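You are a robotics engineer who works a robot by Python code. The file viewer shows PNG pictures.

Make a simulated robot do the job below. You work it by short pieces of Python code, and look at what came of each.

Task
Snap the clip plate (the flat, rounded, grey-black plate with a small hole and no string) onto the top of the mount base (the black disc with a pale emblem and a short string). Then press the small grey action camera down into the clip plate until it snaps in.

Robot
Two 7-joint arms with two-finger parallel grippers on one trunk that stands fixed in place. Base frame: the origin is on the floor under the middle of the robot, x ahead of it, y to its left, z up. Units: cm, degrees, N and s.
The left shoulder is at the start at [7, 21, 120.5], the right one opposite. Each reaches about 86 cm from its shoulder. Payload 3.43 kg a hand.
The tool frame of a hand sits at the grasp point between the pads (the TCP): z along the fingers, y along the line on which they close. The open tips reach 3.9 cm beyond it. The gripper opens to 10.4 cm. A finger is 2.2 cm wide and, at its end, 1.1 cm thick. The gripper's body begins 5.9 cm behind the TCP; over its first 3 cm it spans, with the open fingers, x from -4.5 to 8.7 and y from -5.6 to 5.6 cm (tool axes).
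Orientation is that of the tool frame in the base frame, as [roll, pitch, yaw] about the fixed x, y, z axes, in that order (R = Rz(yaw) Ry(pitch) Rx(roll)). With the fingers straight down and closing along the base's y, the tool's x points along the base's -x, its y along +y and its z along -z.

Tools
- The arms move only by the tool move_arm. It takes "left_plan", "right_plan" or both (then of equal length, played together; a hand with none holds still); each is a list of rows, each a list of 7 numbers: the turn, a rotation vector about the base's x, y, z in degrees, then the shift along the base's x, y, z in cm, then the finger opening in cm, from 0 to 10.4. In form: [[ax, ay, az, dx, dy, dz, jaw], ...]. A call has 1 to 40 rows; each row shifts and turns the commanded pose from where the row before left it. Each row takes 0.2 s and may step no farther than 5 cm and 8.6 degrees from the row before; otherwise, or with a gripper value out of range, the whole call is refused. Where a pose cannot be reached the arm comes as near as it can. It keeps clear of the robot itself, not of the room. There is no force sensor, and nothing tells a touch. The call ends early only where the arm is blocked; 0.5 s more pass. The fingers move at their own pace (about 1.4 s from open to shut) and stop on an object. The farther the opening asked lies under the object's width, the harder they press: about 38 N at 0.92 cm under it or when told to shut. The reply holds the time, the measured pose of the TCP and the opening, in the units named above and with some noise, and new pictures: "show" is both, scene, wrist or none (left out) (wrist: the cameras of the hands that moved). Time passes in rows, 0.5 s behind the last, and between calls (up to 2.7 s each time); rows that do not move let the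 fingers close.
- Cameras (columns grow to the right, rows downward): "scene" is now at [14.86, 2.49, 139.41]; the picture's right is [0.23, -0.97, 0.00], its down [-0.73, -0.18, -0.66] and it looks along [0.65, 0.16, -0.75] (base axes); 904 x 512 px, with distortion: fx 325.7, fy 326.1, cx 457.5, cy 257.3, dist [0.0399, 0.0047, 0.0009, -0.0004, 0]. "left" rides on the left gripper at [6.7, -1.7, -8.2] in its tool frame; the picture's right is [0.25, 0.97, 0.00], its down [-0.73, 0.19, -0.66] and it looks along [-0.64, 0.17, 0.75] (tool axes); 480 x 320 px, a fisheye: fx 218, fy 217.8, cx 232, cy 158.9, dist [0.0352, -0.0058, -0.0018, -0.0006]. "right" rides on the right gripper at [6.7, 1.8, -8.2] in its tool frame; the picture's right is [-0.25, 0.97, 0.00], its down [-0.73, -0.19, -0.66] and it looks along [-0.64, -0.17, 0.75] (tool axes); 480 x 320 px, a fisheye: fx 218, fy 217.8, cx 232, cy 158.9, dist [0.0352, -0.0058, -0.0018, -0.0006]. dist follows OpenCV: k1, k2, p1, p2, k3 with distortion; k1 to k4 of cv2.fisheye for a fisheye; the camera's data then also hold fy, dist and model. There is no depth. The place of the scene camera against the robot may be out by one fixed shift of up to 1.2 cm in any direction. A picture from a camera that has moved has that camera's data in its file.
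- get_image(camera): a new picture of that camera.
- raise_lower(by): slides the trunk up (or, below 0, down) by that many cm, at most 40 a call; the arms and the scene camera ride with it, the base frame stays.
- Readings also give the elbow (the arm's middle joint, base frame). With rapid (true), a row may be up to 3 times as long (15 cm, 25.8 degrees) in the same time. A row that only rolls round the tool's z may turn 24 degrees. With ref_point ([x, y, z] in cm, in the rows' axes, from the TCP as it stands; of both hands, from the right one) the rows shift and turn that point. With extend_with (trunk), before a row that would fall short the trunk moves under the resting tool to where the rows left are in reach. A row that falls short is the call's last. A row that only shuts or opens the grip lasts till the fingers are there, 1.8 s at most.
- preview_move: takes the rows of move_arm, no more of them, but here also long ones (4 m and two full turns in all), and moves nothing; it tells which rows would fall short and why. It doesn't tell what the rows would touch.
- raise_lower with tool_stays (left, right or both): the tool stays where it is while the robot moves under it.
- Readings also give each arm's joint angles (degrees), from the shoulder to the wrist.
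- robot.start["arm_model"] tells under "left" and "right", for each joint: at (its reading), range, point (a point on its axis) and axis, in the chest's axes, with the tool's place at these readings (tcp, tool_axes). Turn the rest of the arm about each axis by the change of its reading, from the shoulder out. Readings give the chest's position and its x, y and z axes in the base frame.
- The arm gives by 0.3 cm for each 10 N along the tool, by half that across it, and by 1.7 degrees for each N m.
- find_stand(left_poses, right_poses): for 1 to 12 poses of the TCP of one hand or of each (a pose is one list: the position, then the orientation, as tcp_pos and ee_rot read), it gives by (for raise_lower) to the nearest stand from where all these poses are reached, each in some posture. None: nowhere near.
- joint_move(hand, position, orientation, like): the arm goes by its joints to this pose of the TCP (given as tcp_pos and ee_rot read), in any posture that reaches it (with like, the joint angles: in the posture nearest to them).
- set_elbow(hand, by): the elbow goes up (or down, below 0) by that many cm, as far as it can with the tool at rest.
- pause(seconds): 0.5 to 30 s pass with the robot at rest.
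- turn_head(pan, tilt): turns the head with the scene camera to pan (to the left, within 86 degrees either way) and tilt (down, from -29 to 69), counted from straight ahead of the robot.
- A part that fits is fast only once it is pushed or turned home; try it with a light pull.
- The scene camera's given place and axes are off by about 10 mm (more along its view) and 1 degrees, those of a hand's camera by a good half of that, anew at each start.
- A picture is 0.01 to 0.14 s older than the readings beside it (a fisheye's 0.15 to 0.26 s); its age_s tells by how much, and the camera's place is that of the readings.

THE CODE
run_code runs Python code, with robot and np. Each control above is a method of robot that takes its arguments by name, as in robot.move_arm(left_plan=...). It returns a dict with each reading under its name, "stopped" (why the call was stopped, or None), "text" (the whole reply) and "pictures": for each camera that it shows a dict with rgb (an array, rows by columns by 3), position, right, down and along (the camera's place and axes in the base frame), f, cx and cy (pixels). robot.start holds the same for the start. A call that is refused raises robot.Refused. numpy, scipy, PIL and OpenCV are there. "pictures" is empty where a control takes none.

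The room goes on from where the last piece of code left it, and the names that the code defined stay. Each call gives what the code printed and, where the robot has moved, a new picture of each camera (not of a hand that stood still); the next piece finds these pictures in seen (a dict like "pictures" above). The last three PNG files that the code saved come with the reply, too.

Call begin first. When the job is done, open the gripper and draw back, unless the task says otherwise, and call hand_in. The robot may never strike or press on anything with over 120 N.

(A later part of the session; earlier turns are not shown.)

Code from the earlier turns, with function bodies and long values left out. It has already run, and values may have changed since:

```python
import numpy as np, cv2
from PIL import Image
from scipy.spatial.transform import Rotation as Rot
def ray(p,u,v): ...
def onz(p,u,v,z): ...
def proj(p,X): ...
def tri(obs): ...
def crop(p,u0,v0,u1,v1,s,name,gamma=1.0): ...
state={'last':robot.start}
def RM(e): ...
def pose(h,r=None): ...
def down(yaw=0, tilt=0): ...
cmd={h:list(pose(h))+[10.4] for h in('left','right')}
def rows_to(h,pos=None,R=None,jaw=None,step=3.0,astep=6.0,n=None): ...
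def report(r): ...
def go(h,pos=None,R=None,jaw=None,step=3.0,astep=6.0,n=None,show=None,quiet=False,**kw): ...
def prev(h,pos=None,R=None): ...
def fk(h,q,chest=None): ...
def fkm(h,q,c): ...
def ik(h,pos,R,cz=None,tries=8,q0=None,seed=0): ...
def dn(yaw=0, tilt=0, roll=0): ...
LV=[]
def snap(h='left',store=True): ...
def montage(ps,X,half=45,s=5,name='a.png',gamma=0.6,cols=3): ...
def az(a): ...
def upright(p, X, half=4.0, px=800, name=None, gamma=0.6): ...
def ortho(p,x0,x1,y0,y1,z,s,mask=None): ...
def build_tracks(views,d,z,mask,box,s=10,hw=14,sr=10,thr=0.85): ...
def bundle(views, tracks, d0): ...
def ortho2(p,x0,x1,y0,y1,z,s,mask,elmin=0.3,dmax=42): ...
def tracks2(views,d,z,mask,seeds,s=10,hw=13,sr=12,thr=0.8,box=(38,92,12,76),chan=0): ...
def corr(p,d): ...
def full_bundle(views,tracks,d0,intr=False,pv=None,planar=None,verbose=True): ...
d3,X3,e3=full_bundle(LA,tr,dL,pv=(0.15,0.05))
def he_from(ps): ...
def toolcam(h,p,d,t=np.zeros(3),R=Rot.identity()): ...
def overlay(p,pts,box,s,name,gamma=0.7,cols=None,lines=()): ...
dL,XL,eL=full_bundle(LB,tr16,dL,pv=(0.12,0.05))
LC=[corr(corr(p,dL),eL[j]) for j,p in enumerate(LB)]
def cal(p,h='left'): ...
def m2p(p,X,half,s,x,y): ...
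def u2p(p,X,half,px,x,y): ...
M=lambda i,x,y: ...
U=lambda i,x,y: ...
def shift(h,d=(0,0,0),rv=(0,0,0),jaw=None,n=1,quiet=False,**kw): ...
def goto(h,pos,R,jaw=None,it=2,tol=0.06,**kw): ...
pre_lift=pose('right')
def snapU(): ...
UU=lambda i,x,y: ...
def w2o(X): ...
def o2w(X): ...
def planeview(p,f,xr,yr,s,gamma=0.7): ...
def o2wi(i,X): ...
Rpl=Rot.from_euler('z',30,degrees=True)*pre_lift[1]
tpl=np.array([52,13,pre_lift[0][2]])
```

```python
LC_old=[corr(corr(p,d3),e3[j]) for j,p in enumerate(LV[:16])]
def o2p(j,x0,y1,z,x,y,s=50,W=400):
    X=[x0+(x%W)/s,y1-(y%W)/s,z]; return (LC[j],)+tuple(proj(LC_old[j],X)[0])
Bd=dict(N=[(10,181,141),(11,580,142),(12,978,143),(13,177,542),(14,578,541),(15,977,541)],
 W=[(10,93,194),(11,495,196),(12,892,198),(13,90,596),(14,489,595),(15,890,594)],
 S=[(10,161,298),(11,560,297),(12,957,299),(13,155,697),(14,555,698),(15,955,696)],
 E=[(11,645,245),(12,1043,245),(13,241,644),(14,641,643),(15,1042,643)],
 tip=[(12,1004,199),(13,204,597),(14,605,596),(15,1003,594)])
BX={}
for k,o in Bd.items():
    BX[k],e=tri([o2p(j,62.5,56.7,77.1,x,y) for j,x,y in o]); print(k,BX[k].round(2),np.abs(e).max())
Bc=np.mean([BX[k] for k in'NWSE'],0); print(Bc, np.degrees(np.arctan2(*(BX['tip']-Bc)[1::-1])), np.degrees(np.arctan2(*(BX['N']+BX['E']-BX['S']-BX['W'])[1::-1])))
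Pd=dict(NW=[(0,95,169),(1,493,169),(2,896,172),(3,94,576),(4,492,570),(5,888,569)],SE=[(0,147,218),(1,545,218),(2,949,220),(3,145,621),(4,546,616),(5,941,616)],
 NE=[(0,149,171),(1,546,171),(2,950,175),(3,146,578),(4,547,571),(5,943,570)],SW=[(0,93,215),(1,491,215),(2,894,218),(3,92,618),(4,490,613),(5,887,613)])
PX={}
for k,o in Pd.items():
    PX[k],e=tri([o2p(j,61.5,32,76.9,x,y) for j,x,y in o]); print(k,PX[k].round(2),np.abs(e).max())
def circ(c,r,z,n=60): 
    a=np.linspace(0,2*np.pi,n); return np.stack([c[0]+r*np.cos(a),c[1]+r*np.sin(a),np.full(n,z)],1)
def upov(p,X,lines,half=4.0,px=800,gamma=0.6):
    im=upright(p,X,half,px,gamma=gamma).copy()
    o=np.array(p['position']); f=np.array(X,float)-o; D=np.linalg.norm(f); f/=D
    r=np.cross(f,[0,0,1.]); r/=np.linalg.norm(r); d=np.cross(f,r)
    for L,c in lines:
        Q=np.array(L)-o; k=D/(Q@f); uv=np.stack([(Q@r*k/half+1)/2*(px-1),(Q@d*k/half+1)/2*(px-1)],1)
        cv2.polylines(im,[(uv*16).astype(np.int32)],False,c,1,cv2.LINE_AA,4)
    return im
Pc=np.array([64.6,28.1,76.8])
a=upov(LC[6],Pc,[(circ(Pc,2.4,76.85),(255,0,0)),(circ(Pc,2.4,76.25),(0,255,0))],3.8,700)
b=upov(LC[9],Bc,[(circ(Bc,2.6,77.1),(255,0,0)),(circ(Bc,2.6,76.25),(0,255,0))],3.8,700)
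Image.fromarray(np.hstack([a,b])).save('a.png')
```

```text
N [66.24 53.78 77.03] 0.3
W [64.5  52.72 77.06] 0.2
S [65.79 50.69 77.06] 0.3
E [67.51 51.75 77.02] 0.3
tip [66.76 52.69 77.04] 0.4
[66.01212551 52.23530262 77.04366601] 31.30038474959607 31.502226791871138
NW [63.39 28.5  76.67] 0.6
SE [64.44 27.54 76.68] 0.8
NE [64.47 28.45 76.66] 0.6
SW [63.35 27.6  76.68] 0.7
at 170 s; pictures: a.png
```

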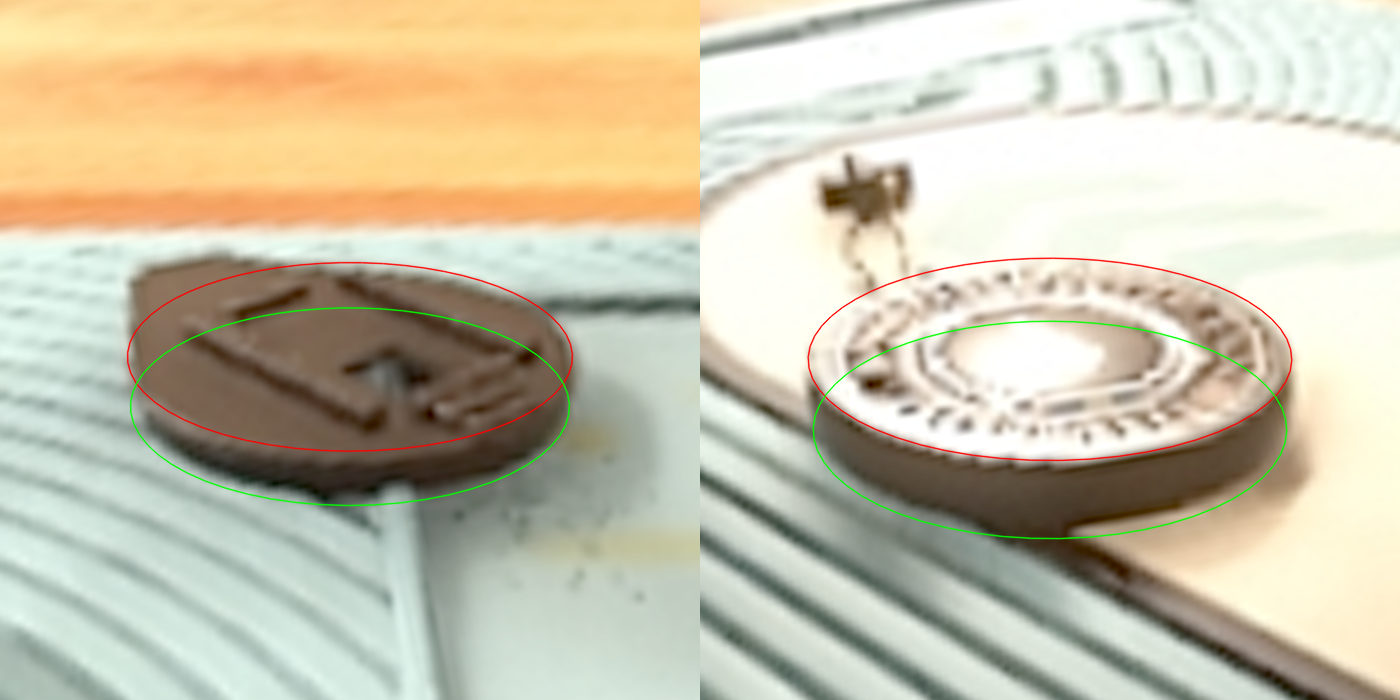

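```python
hdB=31.4
for cz in(107,101,97):
  for tilt in(8,11,14,18):
    R=dn(hdB,tilt); t=np.array([Bc[0],Bc[1],77.4])-3.9*R.apply([0,0,1])-0.5*az(hdB)
    o=ik('left',t,R,cz=cz,q0=[100,40,-125,40,-60,10,-45],tries=1); print(cz,tilt,o)
ims=[(255*(ortho(LC[j],61.5,69.5,24,32,76.8,50)/255.)**0.6).astype(np.uint8) for j in range(0,6)]
m=np.mean(ims,0).astype(np.uint8); m=cv2.resize(m,None,fx=2,fy=2,interpolation=cv2.INTER_CUBIC)
Image.fromarray(m).save('a.png')
```

```text
107 8 []
107 11 [(9.0, [97.0, 30.0, -138.0, 24.0, -62.0, 37.0, -53.0], [39.0, 37.0, 109.0])]
107 14 [(16.0, [97.0, 36.0, -119.0, 32.0, -68.0, 17.0, -58.0], [37.0, 40.0, 109.0])]
107 18 [(18.0, [97.0, 43.0, -113.0, 46.0, -66.0, 6.0, -53.0], [35.0, 43.0, 110.0])]
101 8 []
101 11 [(1.0, [104.0, 29.0, -146.0, 26.0, -64.0, 44.0, -53.0], [39.0, 37.0, 106.0])]
101 14 [(13.0, [104.0, 35.0, -128.0, 32.0, -71.0, 24.0, -57.0], [37.0, 39.0, 107.0])]
101 18 [(13.0, [105.0, 42.0, -117.0, 45.0, -71.0, 10.0, -53.0], [35.0, 43.0, 107.0])]
97 8 []
97 11 []
97 14 [(11.0, [109.0, 32.0, -136.0, 30.0, -72.0, 32.0, -57.0], [38.0, 38.0, 105.0])]
97 18 [(12.0, [111.0, 40.0, -125.0, 44.0, -72.0, 16.0, -53.0], [35.0, 42.0, 106.0])]
at 170 s; pictures: a.png
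```

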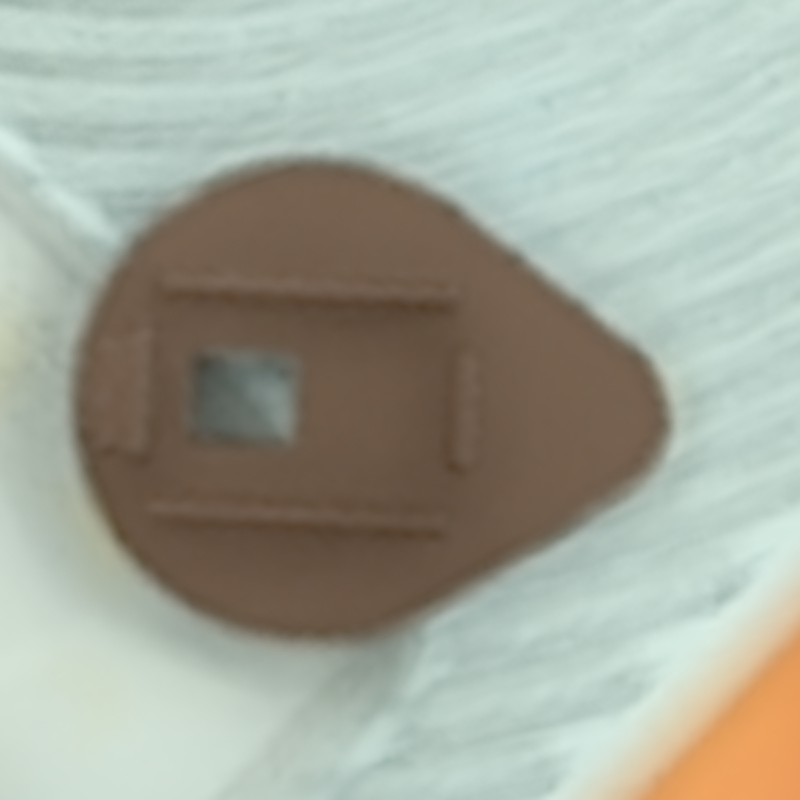

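```python
Pc=np.array([64.63,28.02,76.8]); hdP=-2.6; TL=14
RP=dn(hdP,TL); tipP=Pc+0.45*az(hdP); tipP[2]=76.62
tcpP=tipP-3.9*RP.apply([0,0,1]); print(tcpP)
go('left',[62,34,92],dn(10,18,0),jaw=6.6,astep=8)
goto('left',tcpP+[0,0,5],RP); p1=snap()
goto('left',tcpP+[0,0,1.5],RP,step=1.5); p2=snap()
def plate_lines(c,hd,z):
    Rz=Rot.from_euler('z',hd,degrees=True); c=np.array([c[0],c[1],z])
    hole=np.array([[-1.2,-.45,0],[-.14,-.45,0],[-.14,.45,0],[-1.2,.45,0],[-1.2,-.45,0]])
    return [(circ(c,2.4,z),(255,0,0)),(c+Rz.apply(hole),(0,255,0)),(c+Rz.apply([[0,0,0],[3.58,0,0]]),(0,255,255))]
ims=[overlay(cal(p),[],(150,40,310,170),6,None,0.6,lines=plate_lines(Pc,hdP,76.8)) for p in(p1,p2)]
Image.fromarray(ims[0]).save('a.png');Image.fromarray(ims[1]).save('b.png')
```

```text
[64.13701263 28.04238643 80.40415333]
left at [61.75 33.93 91.99] [-179.6, -18.0, 9.9] gap 6.61 err [-0.25 -0.07 -0.01] [0.37 0.07 0.02] J [123.2, 39.4, -126.8, 84.9, -66.5, 11.6, -36.2]
left at [64.06 27.94 85.6 ] gap 6.61 err [-0.08 -0.1   0.2 ] [ 0.19 -0.01  0.15] J [113.4, 31.6, -126.3, 78.1, -60.4, 14.2, -44.8]
left at [64.13 28.04 82.01] gap 6.61 err [-0.01 -0.    0.11] [0.2  0.09 0.15] J [109.5, 32.0, -126.2, 78.0, -57.8, 11.4, -44.7]
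at 180 s; pictures: scene, left, a.png, b.png
```

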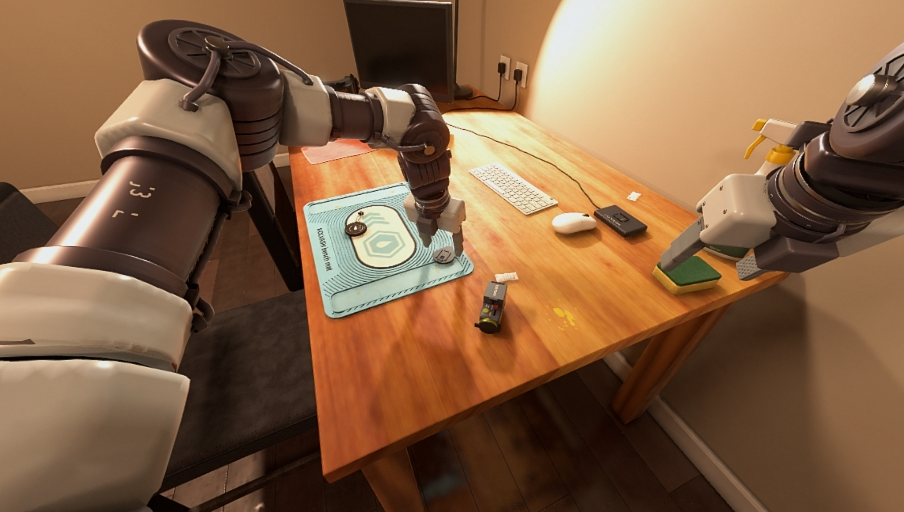

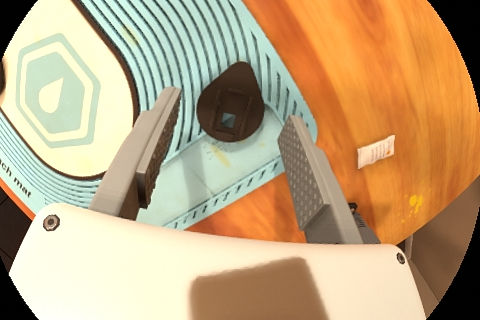

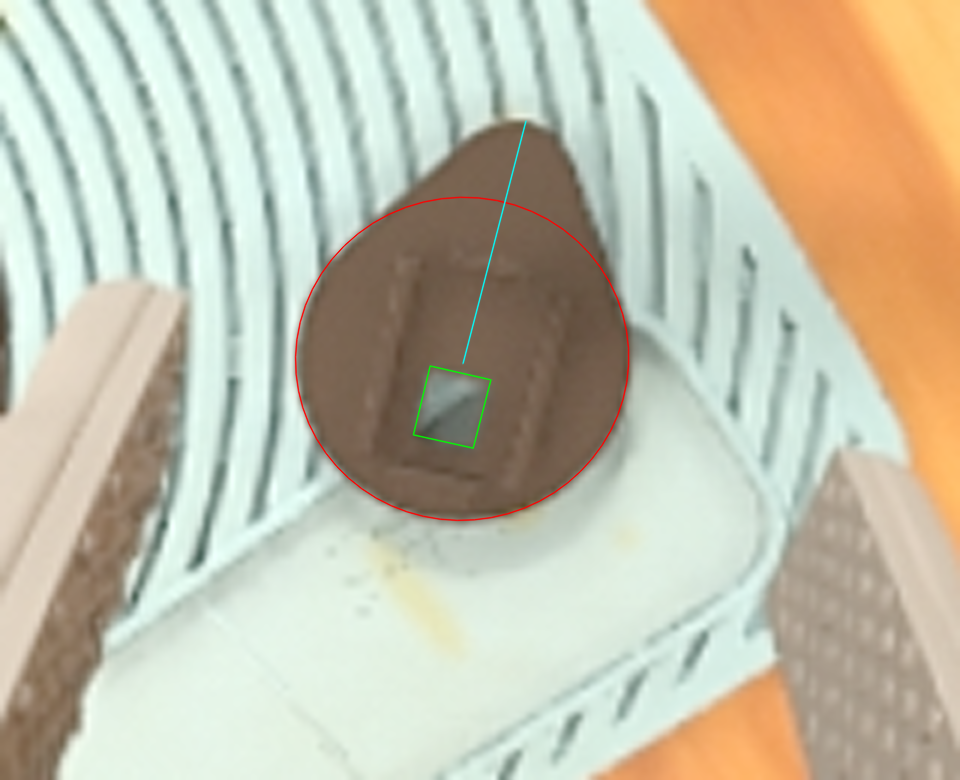

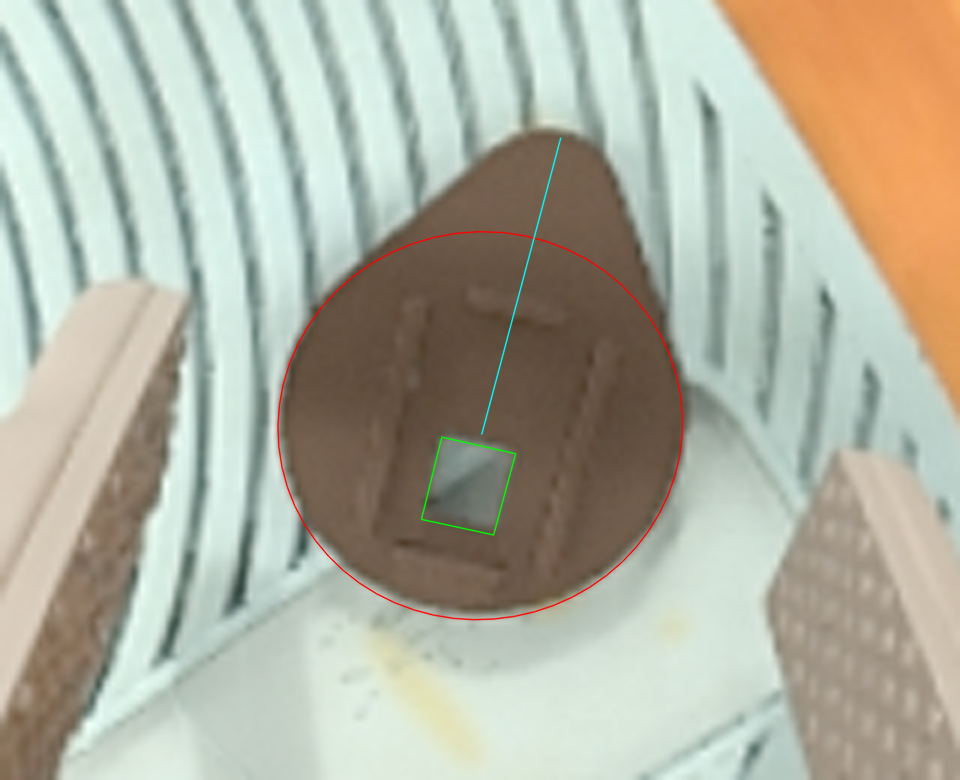

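```python
go('left',jaw=5.8)
shift('left',[0.04,-0.03,-0.9],n=3)
z0=(pose('left')[0]-cmd['left'][0])[2]
for i in range(7):
    shift('left',[0,0,-0.2],n=2)
    if (pose('left')[0]-cmd['left'][0])[2]-z0>0.22: break
```

```text
left at [64.13 28.08 81.97] [179.7, -13.9, -2.4] gap 5.77 err [-0.1  -0.13 -0.05] [-0.01  0.31 -0.02] J [109.4, 32.4, -126.0, 78.0, -57.5, 11.5, -44.9]
left at [64.29 27.97 81.23] [179.7, -13.9, -2.5] gap 5.77 err [ 0.02 -0.21  0.11] [-0.01  0.31 -0.12] J [108.4, 32.1, -126.0, 77.6, -56.8, 11.0, -44.9]
left at [64.11 28.03 80.82] [179.7, -13.9, -2.4] gap 5.77 err [-0.16 -0.15 -0.1 ] [-0.01  0.31 -0.02] J [108.1, 32.3, -126.0, 77.9, -56.7, 10.7, -44.8]
left at [64.19 27.96 80.74] [179.7, -13.9, -2.4] gap 5.77 err [-0.08 -0.22  0.02] [-0.01  0.31 -0.02] J [107.8, 32.2, -126.0, 77.6, -56.5, 10.6, -44.9]
left at [64.14 28.12 80.35] [179.7, -13.9, -2.4] gap 5.77 err [-0.13 -0.06 -0.17] [-0.01  0.31 -0.02] J [107.6, 32.3, -126.1, 77.6, -56.3, 10.4, -45.0]
left at [64.11 28.04 80.29] [179.7, -13.9, -2.4] gap 5.77 err [-0.16 -0.14 -0.03] [-0.01  0.31 -0.02] J [107.4, 32.3, -126.1, 77.5, -56.2, 10.4, -45.0]
left at [64.21 28.03 80.07] [179.7, -13.9, -2.4] gap 5.77 err [-0.06 -0.15 -0.05] [-0.01  0.31 -0.02] J [107.2, 32.2, -126.1, 77.3, -56.0, 10.3, -45.1]
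left at [64.05 28.2  79.98] [179.7, -13.9, -2.4] gap 5.77 err [-0.22  0.02  0.06] [-0.01  0.31 -0.02] J [107.0, 32.4, -126.1, 77.5, -55.9, 10.0, -45.1]
left at [64.14 28.12 79.73] [179.7, -13.9, -2.4] gap 5.77 err [-0.13 -0.06  0.01] [-0.01  0.31 -0.02] J [106.7, 32.2, -126.1, 77.3, -55.7, 9.9, -45.1]
at 187 s; pictures: scene, left
```

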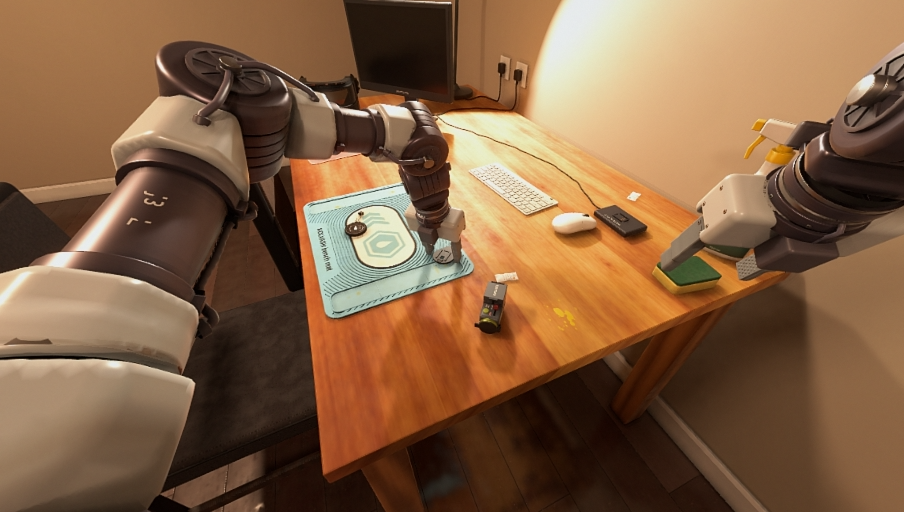

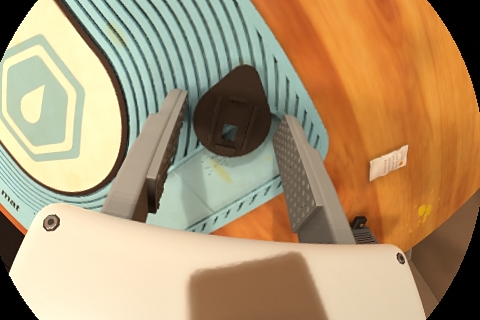

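```python
p3=snap(); print(p3['tcp'][0])
def finger_lines(t,R,gap,zt=3.9):
    L=[]
    for s in(-1,1):
        q=np.array([[1.1,s*gap/2,zt],[1.1,s*(gap/2+1.1),zt],[-1.1,s*(gap/2+1.1),zt],[-1.1,s*gap/2,zt],[1.1,s*gap/2,zt],[1.1,s*gap/2,0]])
        L.append((t+R.apply(q),(255,255,0)))
    return L
overlay(cal(p3),[],(150,40,320,180),6,'a.png',0.6,lines=plate_lines(Pc,hdP,76.8)+finger_lines(*p3['tcp'],5.77));
sc=robot.get_image(camera='scene')['pictures']['scene']; crop(sc,405,215,485,285,12,'b.png',0.8)
```

```text
[64.14 28.12 79.73]
at 187 s; pictures: scene, a.png, b.png
```

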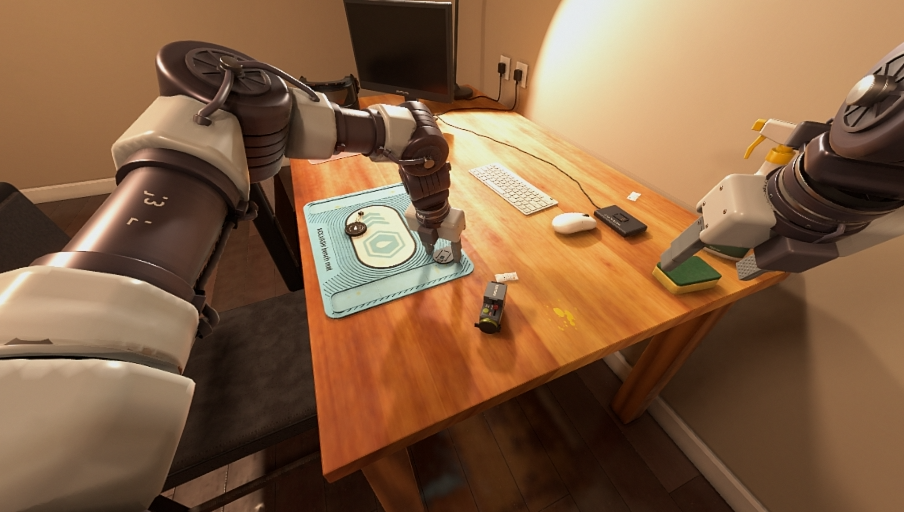

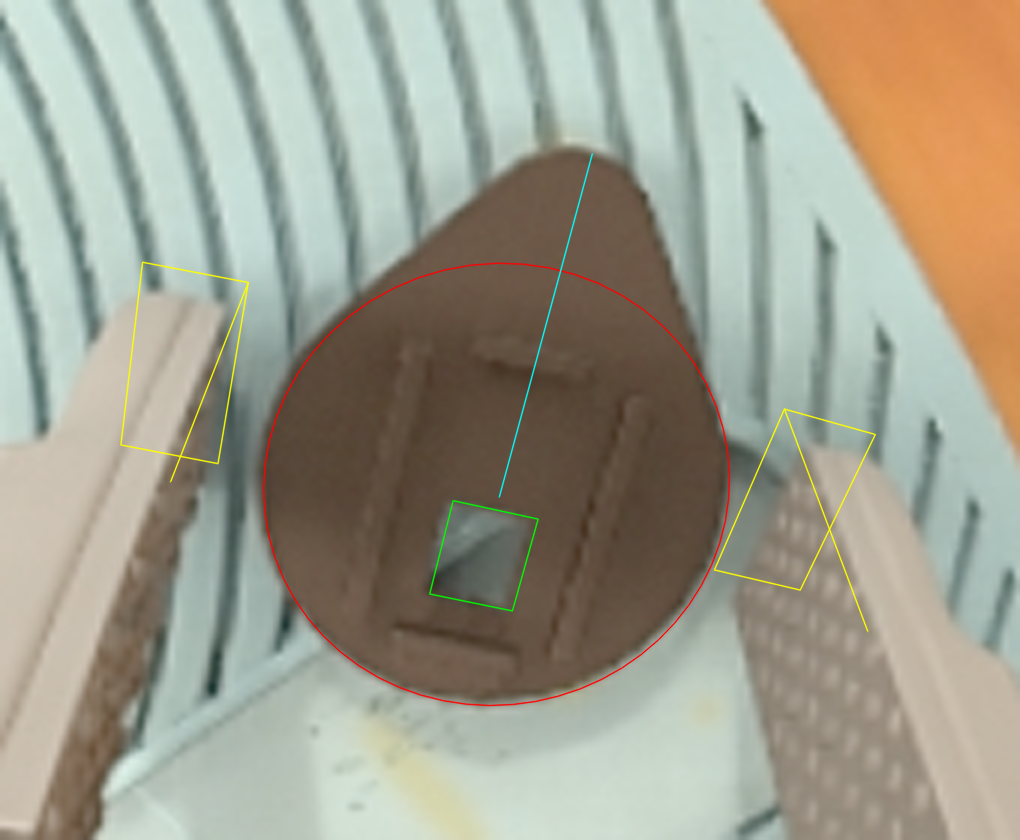

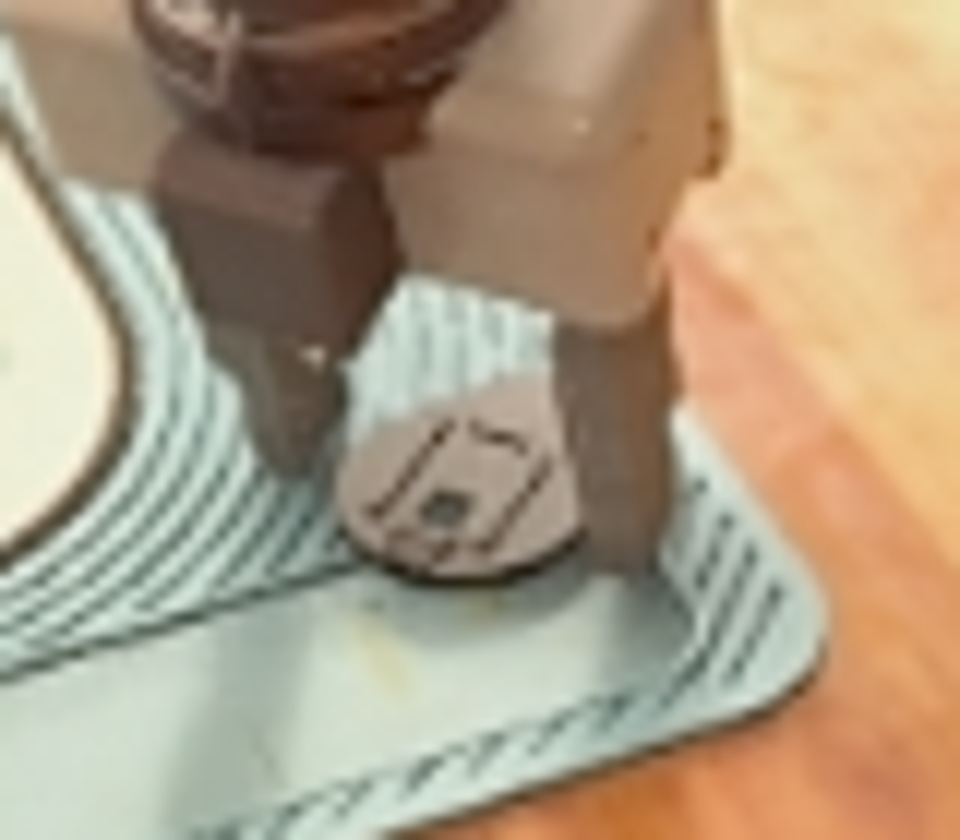

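```python
tc=toolcam('left',p3,dL)
def ony(p,u,v,y):
    o,d=ray(p,u,v); return o+d*(y-o[1])/d[1]
def onx(p,u,v,x):
    o,d=ray(p,u,v); return o+d*(x-o[0])/d[0]
for gap,pts in((10.42,[(90+255/4,50+113/4),(90+890/4,50+267/4),(90+840/4,50+362/4)]),(6.61,[(150+188/6,40+295/6),(150+842/6,40+450/6),(150+768/6,40+605/6)]),(5.77,[(150+224/6,40+308/6),(150+802/6,40+447/6),(150+735/6,40+595/6)])):
    print(gap,[ony(tc,u-.5,v-.5,s*gap/2).round(2) for (u,v),s in zip(pts,(-1,1,1))],[onx(tc,u-.5,v-.5,x).round(2) for (u,v),x in zip(pts,(1.1,1.1,-1.1))])
```

```text
10.42 [array([ 1.31, -5.21,  3.7 ]), array([1.17, 5.21, 3.81]), array([-0.88,  5.21,  3.79])] [array([ 1.1 , -5.34,  4.18]), array([1.1 , 5.31, 3.98]), array([-1.1 ,  5.41,  4.15])]
6.61 [array([ 1.4 , -3.3 ,  2.69]), array([1.23, 3.3 , 3.  ]), array([-0.84,  3.3 ,  3.02])] [array([ 1.1 , -3.39,  3.32]), array([1.1 , 3.43, 3.27]), array([-1.1 ,  3.48,  3.42])]
5.77 [array([ 1.66, -2.88,  2.  ]), array([1.14, 2.88, 2.99]), array([-0.79,  2.88,  2.99])] [array([ 1.1 , -3.01,  3.19]), array([1.1 , 2.92, 3.09]), array([-1.1 ,  3.08,  3.47])]
at 187 s; pictures: none, as the robot has not moved
```

```python
def imshift(a,b,box):
    u0,v0,u1,v1=box
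    A=cv2.cvtColor(a['rgb'],cv2.COLOR_RGB2GRAY)[v0:v1,u0:u1].astype(np.float32);B=cv2.cvtColor(b['rgb'],cv2.COLOR_RGB2GRAY)[v0:v1,u0:u1].astype(np.float32)
    W=np.eye(2,3,dtype=np.float32)
    try: _,W=cv2.findTransformECC(A,B,W,cv2.MOTION_TRANSLATION,(3,100,1e-5),None,3)
    except Exception as e: return None
    return W[:,2].round(2)
go('left',jaw=5.35)
last=snap(store=False)
for i in range(5):
    shift('left',[0,0,-0.15],n=2); q=snap(store=False)
    s=imshift(last,q,(355,135,420,190)); print('   paper moved',s,'plate',imshift(last,q,(200,55,270,160))); last=q
    if np.linalg.norm(s)<0.35: break
```

```text
left at [64.08 28.11 79.61] [179.8, -13.8, -2.5] gap 5.41 err [-0.19 -0.07 -0.11] [ 0.1   0.41 -0.09] J [106.7, 32.1, -126.1, 77.2, -55.8, 9.9, -45.1]
left at [64.08 28.16 79.61] [179.8, -13.9, -2.5] gap 5.41 err [-0.19 -0.02  0.04] [ 0.09  0.31 -0.09] J [106.6, 32.2, -126.1, 77.3, -55.7, 9.8, -45.1]
   paper moved [0.79 0.04] plate [ 0.63 -0.17]
left at [64.05 28.14 79.59] [-179.9, -14.0, -2.6] gap 5.35 err [-0.22 -0.04  0.17] [ 0.38  0.19 -0.12] J [106.6, 32.0, -126.2, 77.3, -55.8, 9.6, -45.1]
   paper moved [0.64 0.41] plate [0.15 0.06]
left at [64.05 28.13 79.57] [-179.7, -14.0, -2.6] gap 5.35 err [-0.22 -0.05  0.3 ] [ 0.57  0.18 -0.07] J [106.6, 32.0, -126.2, 77.4, -55.8, 9.3, -45.0]
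   paper moved [0.5  0.47] plate [0.07 0.09]
left at [64.04 28.13 79.56] [-179.6, -14.0, -2.7] gap 5.35 err [-0.23 -0.05  0.44] [ 0.67  0.18 -0.15] J [106.6, 32.0, -126.2, 77.5, -55.8, 9.1, -44.9]
   paper moved [0.2  0.22] plate [0.07 0.04]
at 192 s; pictures: scene, left
```

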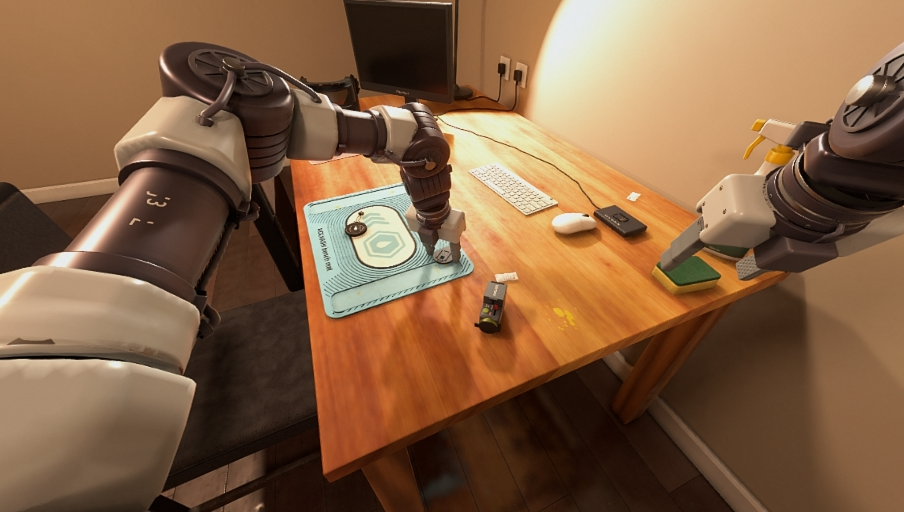

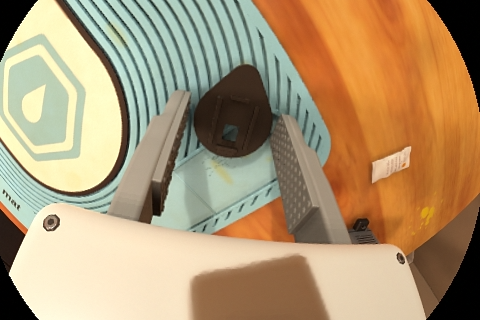

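```python
shift('left',[0.1,-0.04,0.55],n=2)
go('left',jaw=4.15); go('left',n=2)
g0=snap(store=False); print(g0['tcp'][0])
shift('left',[0,0,1.0],n=3); g1=snap(store=False)
print(imshift(g0,g1,(215,100,250,150)))
Image.fromarray(np.hstack([overlay(cal(g),[],(170,45,300,175),5,None,0.6,lines=plate_lines(Pc+(g['tcp'][0]-g0['tcp'][0]),hdP,76.8+(g['tcp'][0]-g0['tcp'][0])[2])) for g in(g0,g1)])).save('a.png')
```

```text
left at [64.06 28.11 79.57] [-179.6, -13.8, -2.6] gap 5.39 err [-0.31 -0.03 -0.1 ] [ 0.68  0.38 -0.05] J [106.6, 31.7, -126.2, 77.1, -56.1, 9.6, -45.0]
left at [64.16 28.07 79.43] [180.0, -13.8, -2.5] gap 5.03 err [-0.21 -0.07 -0.24] [ 0.29  0.4  -0.04] J [106.5, 32.0, -126.0, 77.2, -55.9, 9.7, -45.1]
left at [64.17 28.07 79.43] [180.0, -13.8, -2.5] gap 5.03 err [-0.2  -0.07 -0.24] [ 0.29  0.4  -0.04] J [106.5, 32.0, -126.0, 77.1, -55.9, 9.7, -45.1]
[64.17 28.06 79.43]
left at [64.26 28.07 80.61] [180.0, -13.8, -2.6] gap 5.03 err [-0.11 -0.07 -0.06] [ 0.29  0.4  -0.14] J [107.6, 32.0, -125.8, 77.2, -56.9, 10.4, -45.2]
[-2.09  5.68]
at 197 s; pictures: scene, left, a.png
```

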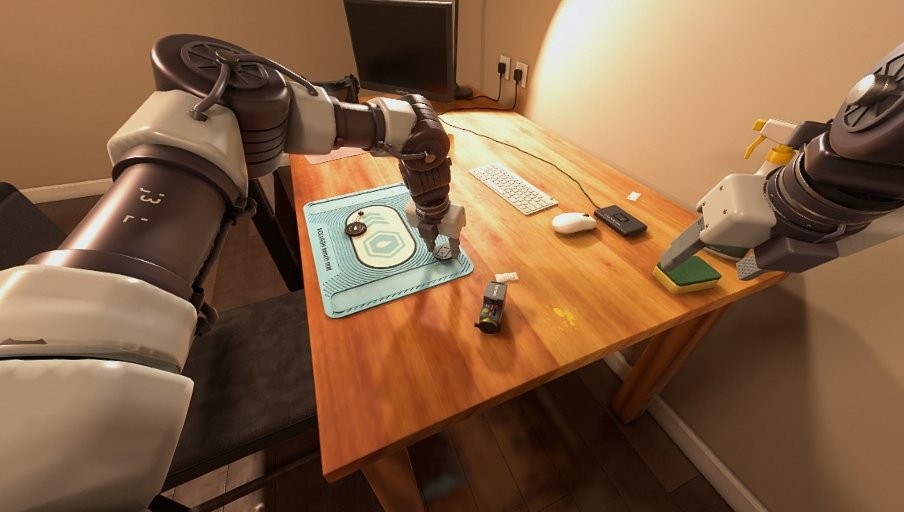

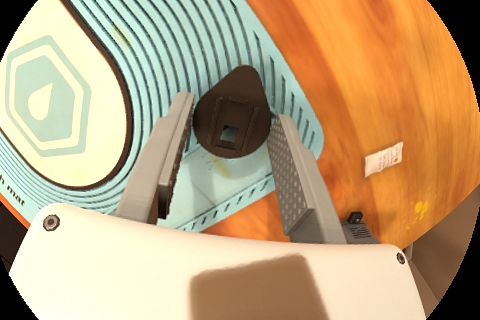

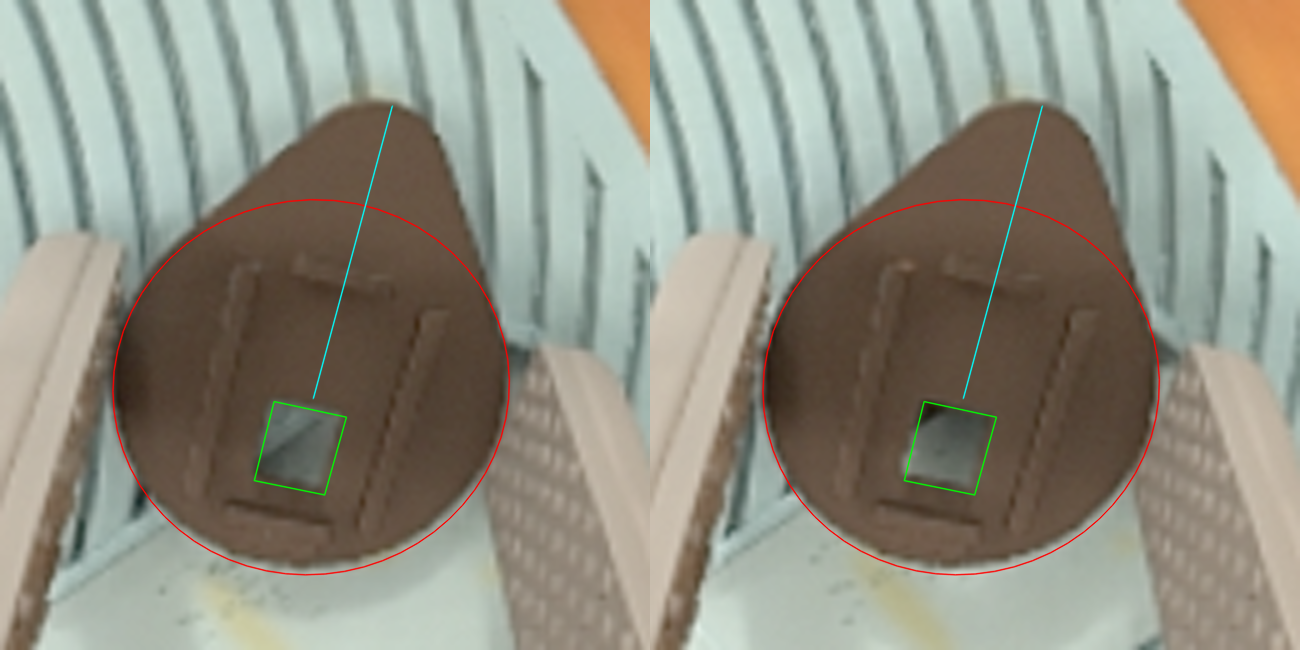

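```python
shift('left',[-2,0,14],step=2)
RL=dn(-70,90); print(ik('left',[55,16,101],RL,q0=state['last']['left_joint angles'],tries=1)); prev('left',[55,16,101],RL)
print(ik('right',[56,2,99],down(85,50),q0=[110,30,-100,100,-50,20,100],tries=1))
print(ik('right',[56,2,99],dn(85,50,-90),q0=[110,30,-100,100,-50,20,10],tries=1))
```

```text
left at [62.21 28.03 94.59] [180.0, -13.8, -2.5] gap 5.03 err [-0.16 -0.11 -0.08] [ 0.29  0.4  -0.04] J [122.8, 32.7, -122.4, 79.9, -70.5, 19.6, -46.4]
[(36.0, [86.0, 66.0, -96.0, 108.0, 6.0, 29.0, -95.0], [24.0, 52.0, 105.0])]
every row is in reach
[(43.0, [105.0, 31.0, -94.0, 94.0, -41.0, 26.0, 86.0], [38.0, -37.0, 115.0])]
[(6.0, [91.0, 28.0, -68.0, 91.0, -64.0, 18.0, 166.0], [40.0, -35.0, 108.0])]
at 199 s; pictures: scene, left
```

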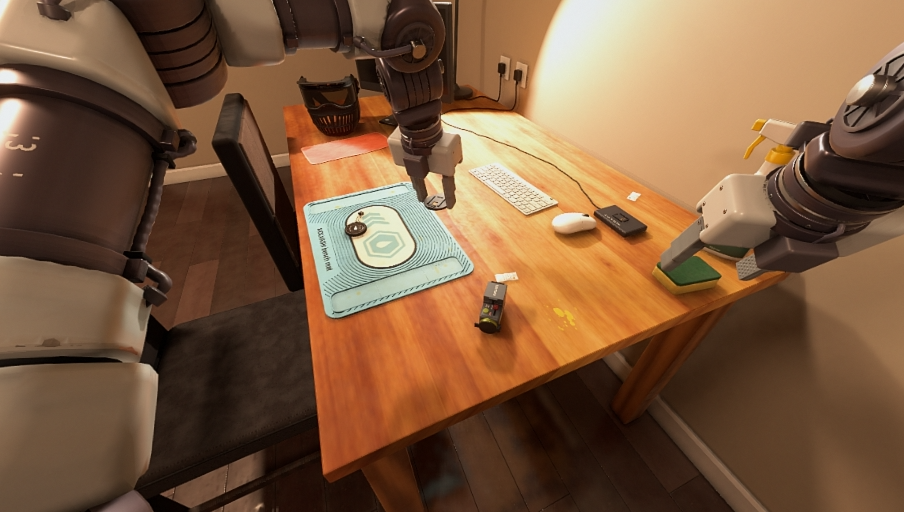

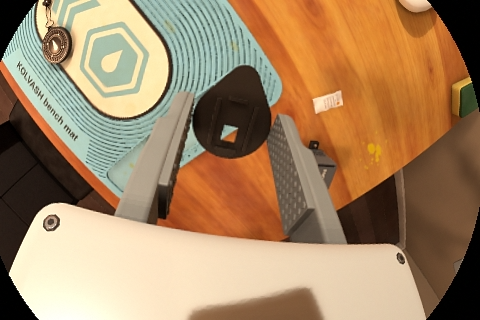

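```python
go('right',[54,-12,100],down(110,15),jaw=10.4)
prev('right',[55,-6,100],down(85,52))
go('right',[55,-6,100],down(85,52))
go('left',[55,16,101],RL,step=2,astep=4)
go('right',[56,4,100],down(90,52))
q=snap('right')
```

```text
right at [ 53.53 -12.02  99.99] [179.7, 15.0, -69.8] gap 10.36 err [-0.47 -0.02 -0.01] [-0.1   0.27  0.28] J [126.8, 22.6, -115.6, 83.9, -72.3, 46.1, 43.0]
every row is in reach
right at [ 54.52  -6.13 100.19] [179.7, 52.1, -95.0] gap 10.36 err [-0.48 -0.13  0.19] [0.12 0.18 0.24] J [104.4, 43.2, -89.9, 99.3, -45.5, 30.8, 80.7]
left at [ 54.96  15.87 100.86] [-89.1, -89.6, -160.6] gap 5.03 err [-0.04 -0.13 -0.14] [ 0.13 -0.38  0.3 ] J [95.9, 65.7, -110.0, 108.9, 13.5, 27.3, -93.2]
right at [55.41  3.78 99.96] [179.7, 51.8, -90.0] gap 10.36 err [-0.59 -0.22 -0.04] [-0.2   0.19  0.24] J [103.5, 28.5, -90.3, 90.9, -43.3, 29.6, 81.7]
at 214 s; pictures: scene, right, left
```

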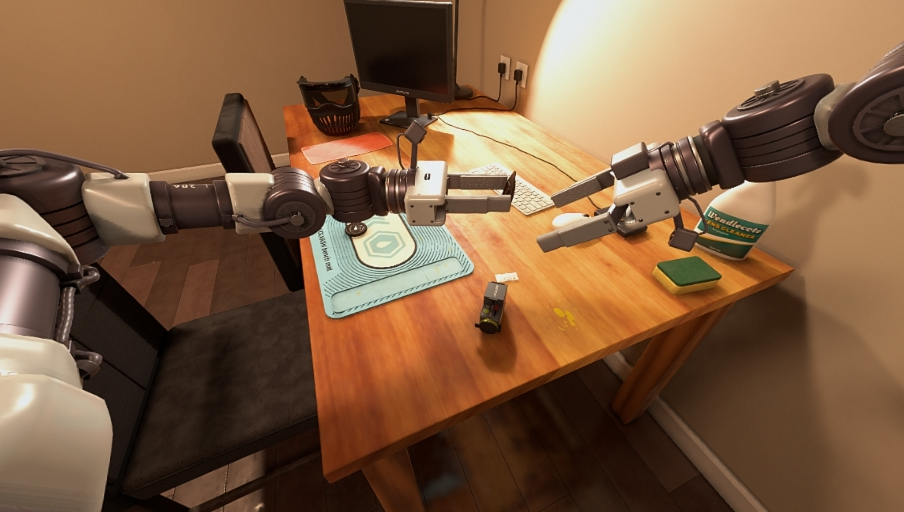

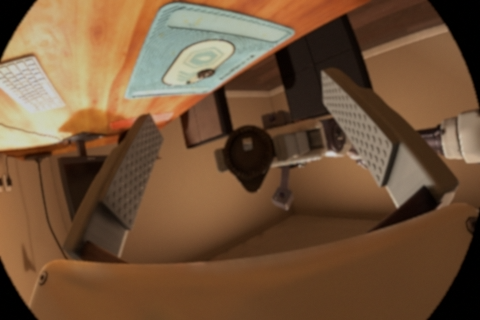

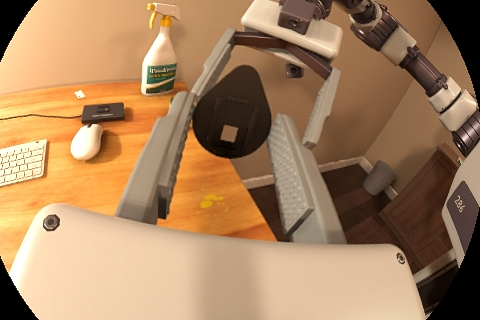

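```python
def avg(cam,n=6):
    ps=[]
    for _ in range(n):
        state['last']=robot.pause(seconds=0.5); ps.append(robot.get_image(camera=cam)['pictures'][cam])
    p=dict(ps[-1]); p['f32']=np.mean([x['rgb'] for x in ps],0); p['rgb']=p['f32'].round().astype(np.uint8)
    if cam!='scene': p['tcp']=pose(cam)
    return p
def stretch(p,box,s,lo,hi,name=None):
    u0,v0,u1,v1=box; im=p.get('f32',p['rgb'])[v0:v1,u0:u1].astype(np.float32)
    im=cv2.resize(im,None,fx=s,fy=s,interpolation=cv2.INTER_CUBIC); im=(np.clip((im-lo)/(hi-lo),0,1)**0.8*255).astype(np.uint8)
    if name: Image.fromarray(im).save(name)
    return im
go('right',[56.5,8,100.3],down(90,52))
q=avg('right'); stretch(q,(195,100,305,225),8,0,90,'a.png')
sc=avg('scene',3); stretch(sc,(480,155,540,225),14,0,220,'b.png');
```

```text
right at [ 56.16   8.01 100.35] [179.7, 51.8, -90.0] gap 10.36 err [-0.34  0.01  0.05] [-0.2   0.19  0.24] J [103.3, 22.2, -89.6, 86.2, -43.4, 28.4, 82.8]
at 220 s; pictures: scene, right, a.png, b.png
```

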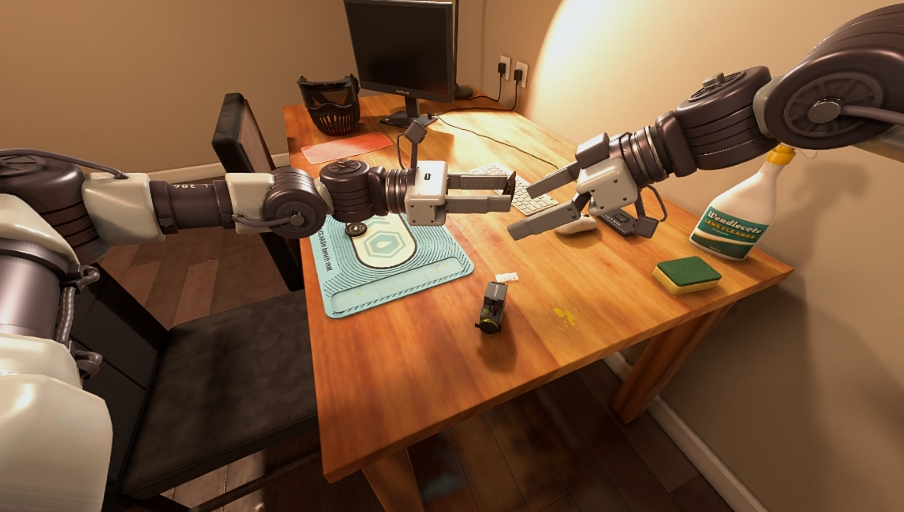

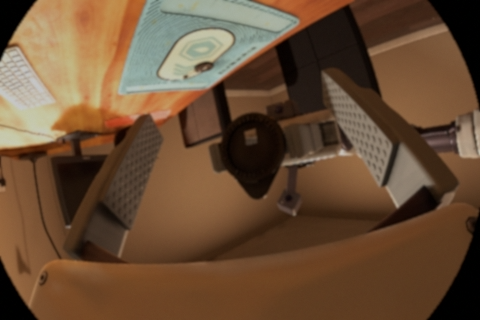

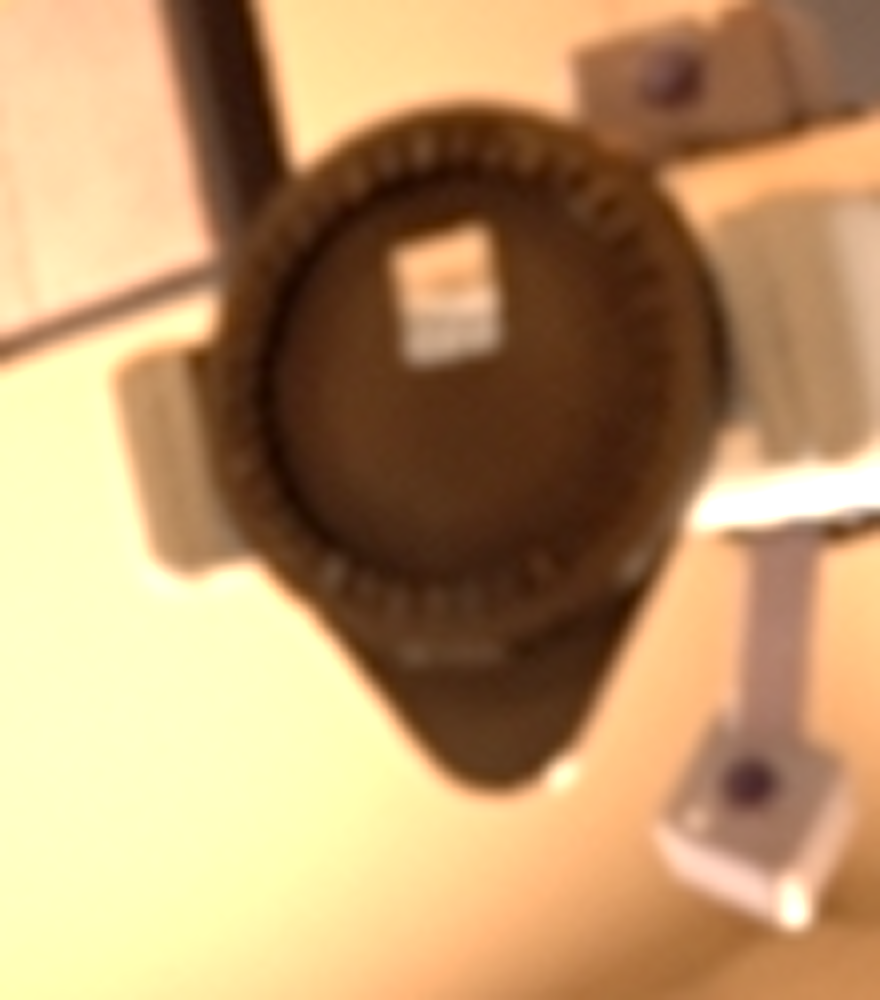

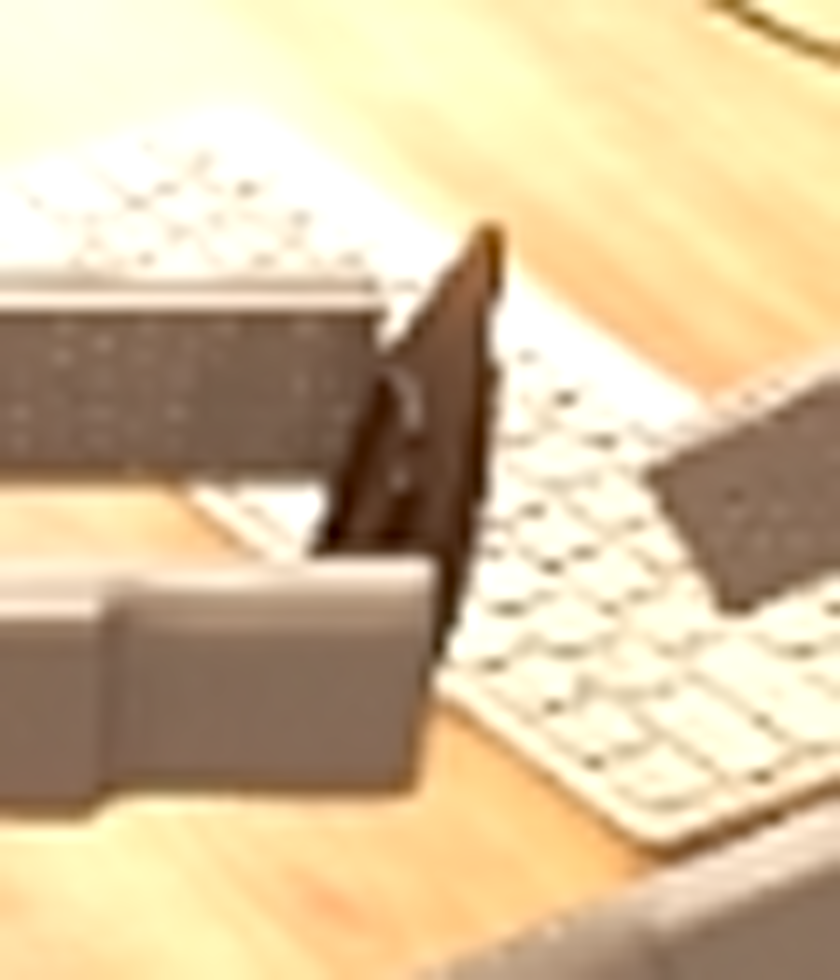

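```python
go('right',[55,-8,100],down(90,45))
go('right',[50,-18,100],down(110,20))
go('left',[60,32,96],dn(5,TL),step=2,astep=4)
# plate pose in tool frame from the grasp moment
Rg=g0['tcp'][1]
Pt=Rg.inv().apply(Pc+[0.05,0.03,0]-g0['tcp'][0]); PR=Rg.inv()*Rot.from_euler('z',hdP,degrees=True); print(Pt)
RB=Rot.from_euler('z',hdB,degrees=True)*PR.inv()
def tcp_for_plate(c): return np.array(c)-RB.apply(Pt)
prev('left',tcp_for_plate([Bc[0],Bc[1],83]),RB)
goto('left',tcp_for_plate([Bc[0]-3,Bc[1]-2,84]),RB,step=2); h1=snap()
```

```text
right at [ 54.47  -8.32 100.11] [179.9, 44.9, -90.0] gap 10.36 err [-0.53 -0.32  0.11] [-0.1   0.07  0.07] J [109.1, 40.5, -94.0, 93.8, -53.5, 37.2, 72.3]
right at [ 49.71 -18.39 100.08] [179.9, 20.0, -69.7] gap 10.36 err [-0.29 -0.39  0.08] [-0.03  0.09  0.33] J [129.8, 35.9, -116.6, 94.7, -71.3, 47.0, 41.5]
left at [59.85 31.81 95.88] [-179.9, -13.8, 5.0] gap 5.03 err [-0.15 -0.19 -0.12] [0.08 0.21 0.02] J [124.9, 38.4, -120.2, 83.8, -75.9, 16.9, -42.0]
[-0.13213383 -0.01314542  2.67571819]
every row is in reach
left at [62.5  49.92 86.59] gap 5.03 err [-0.08 -0.04 -0.04] [ 0.27 -0.07  0.15] J [111.6, 42.3, -129.0, 54.2, -68.5, 17.1, -45.6]
at 233 s; pictures: scene, right, left
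```

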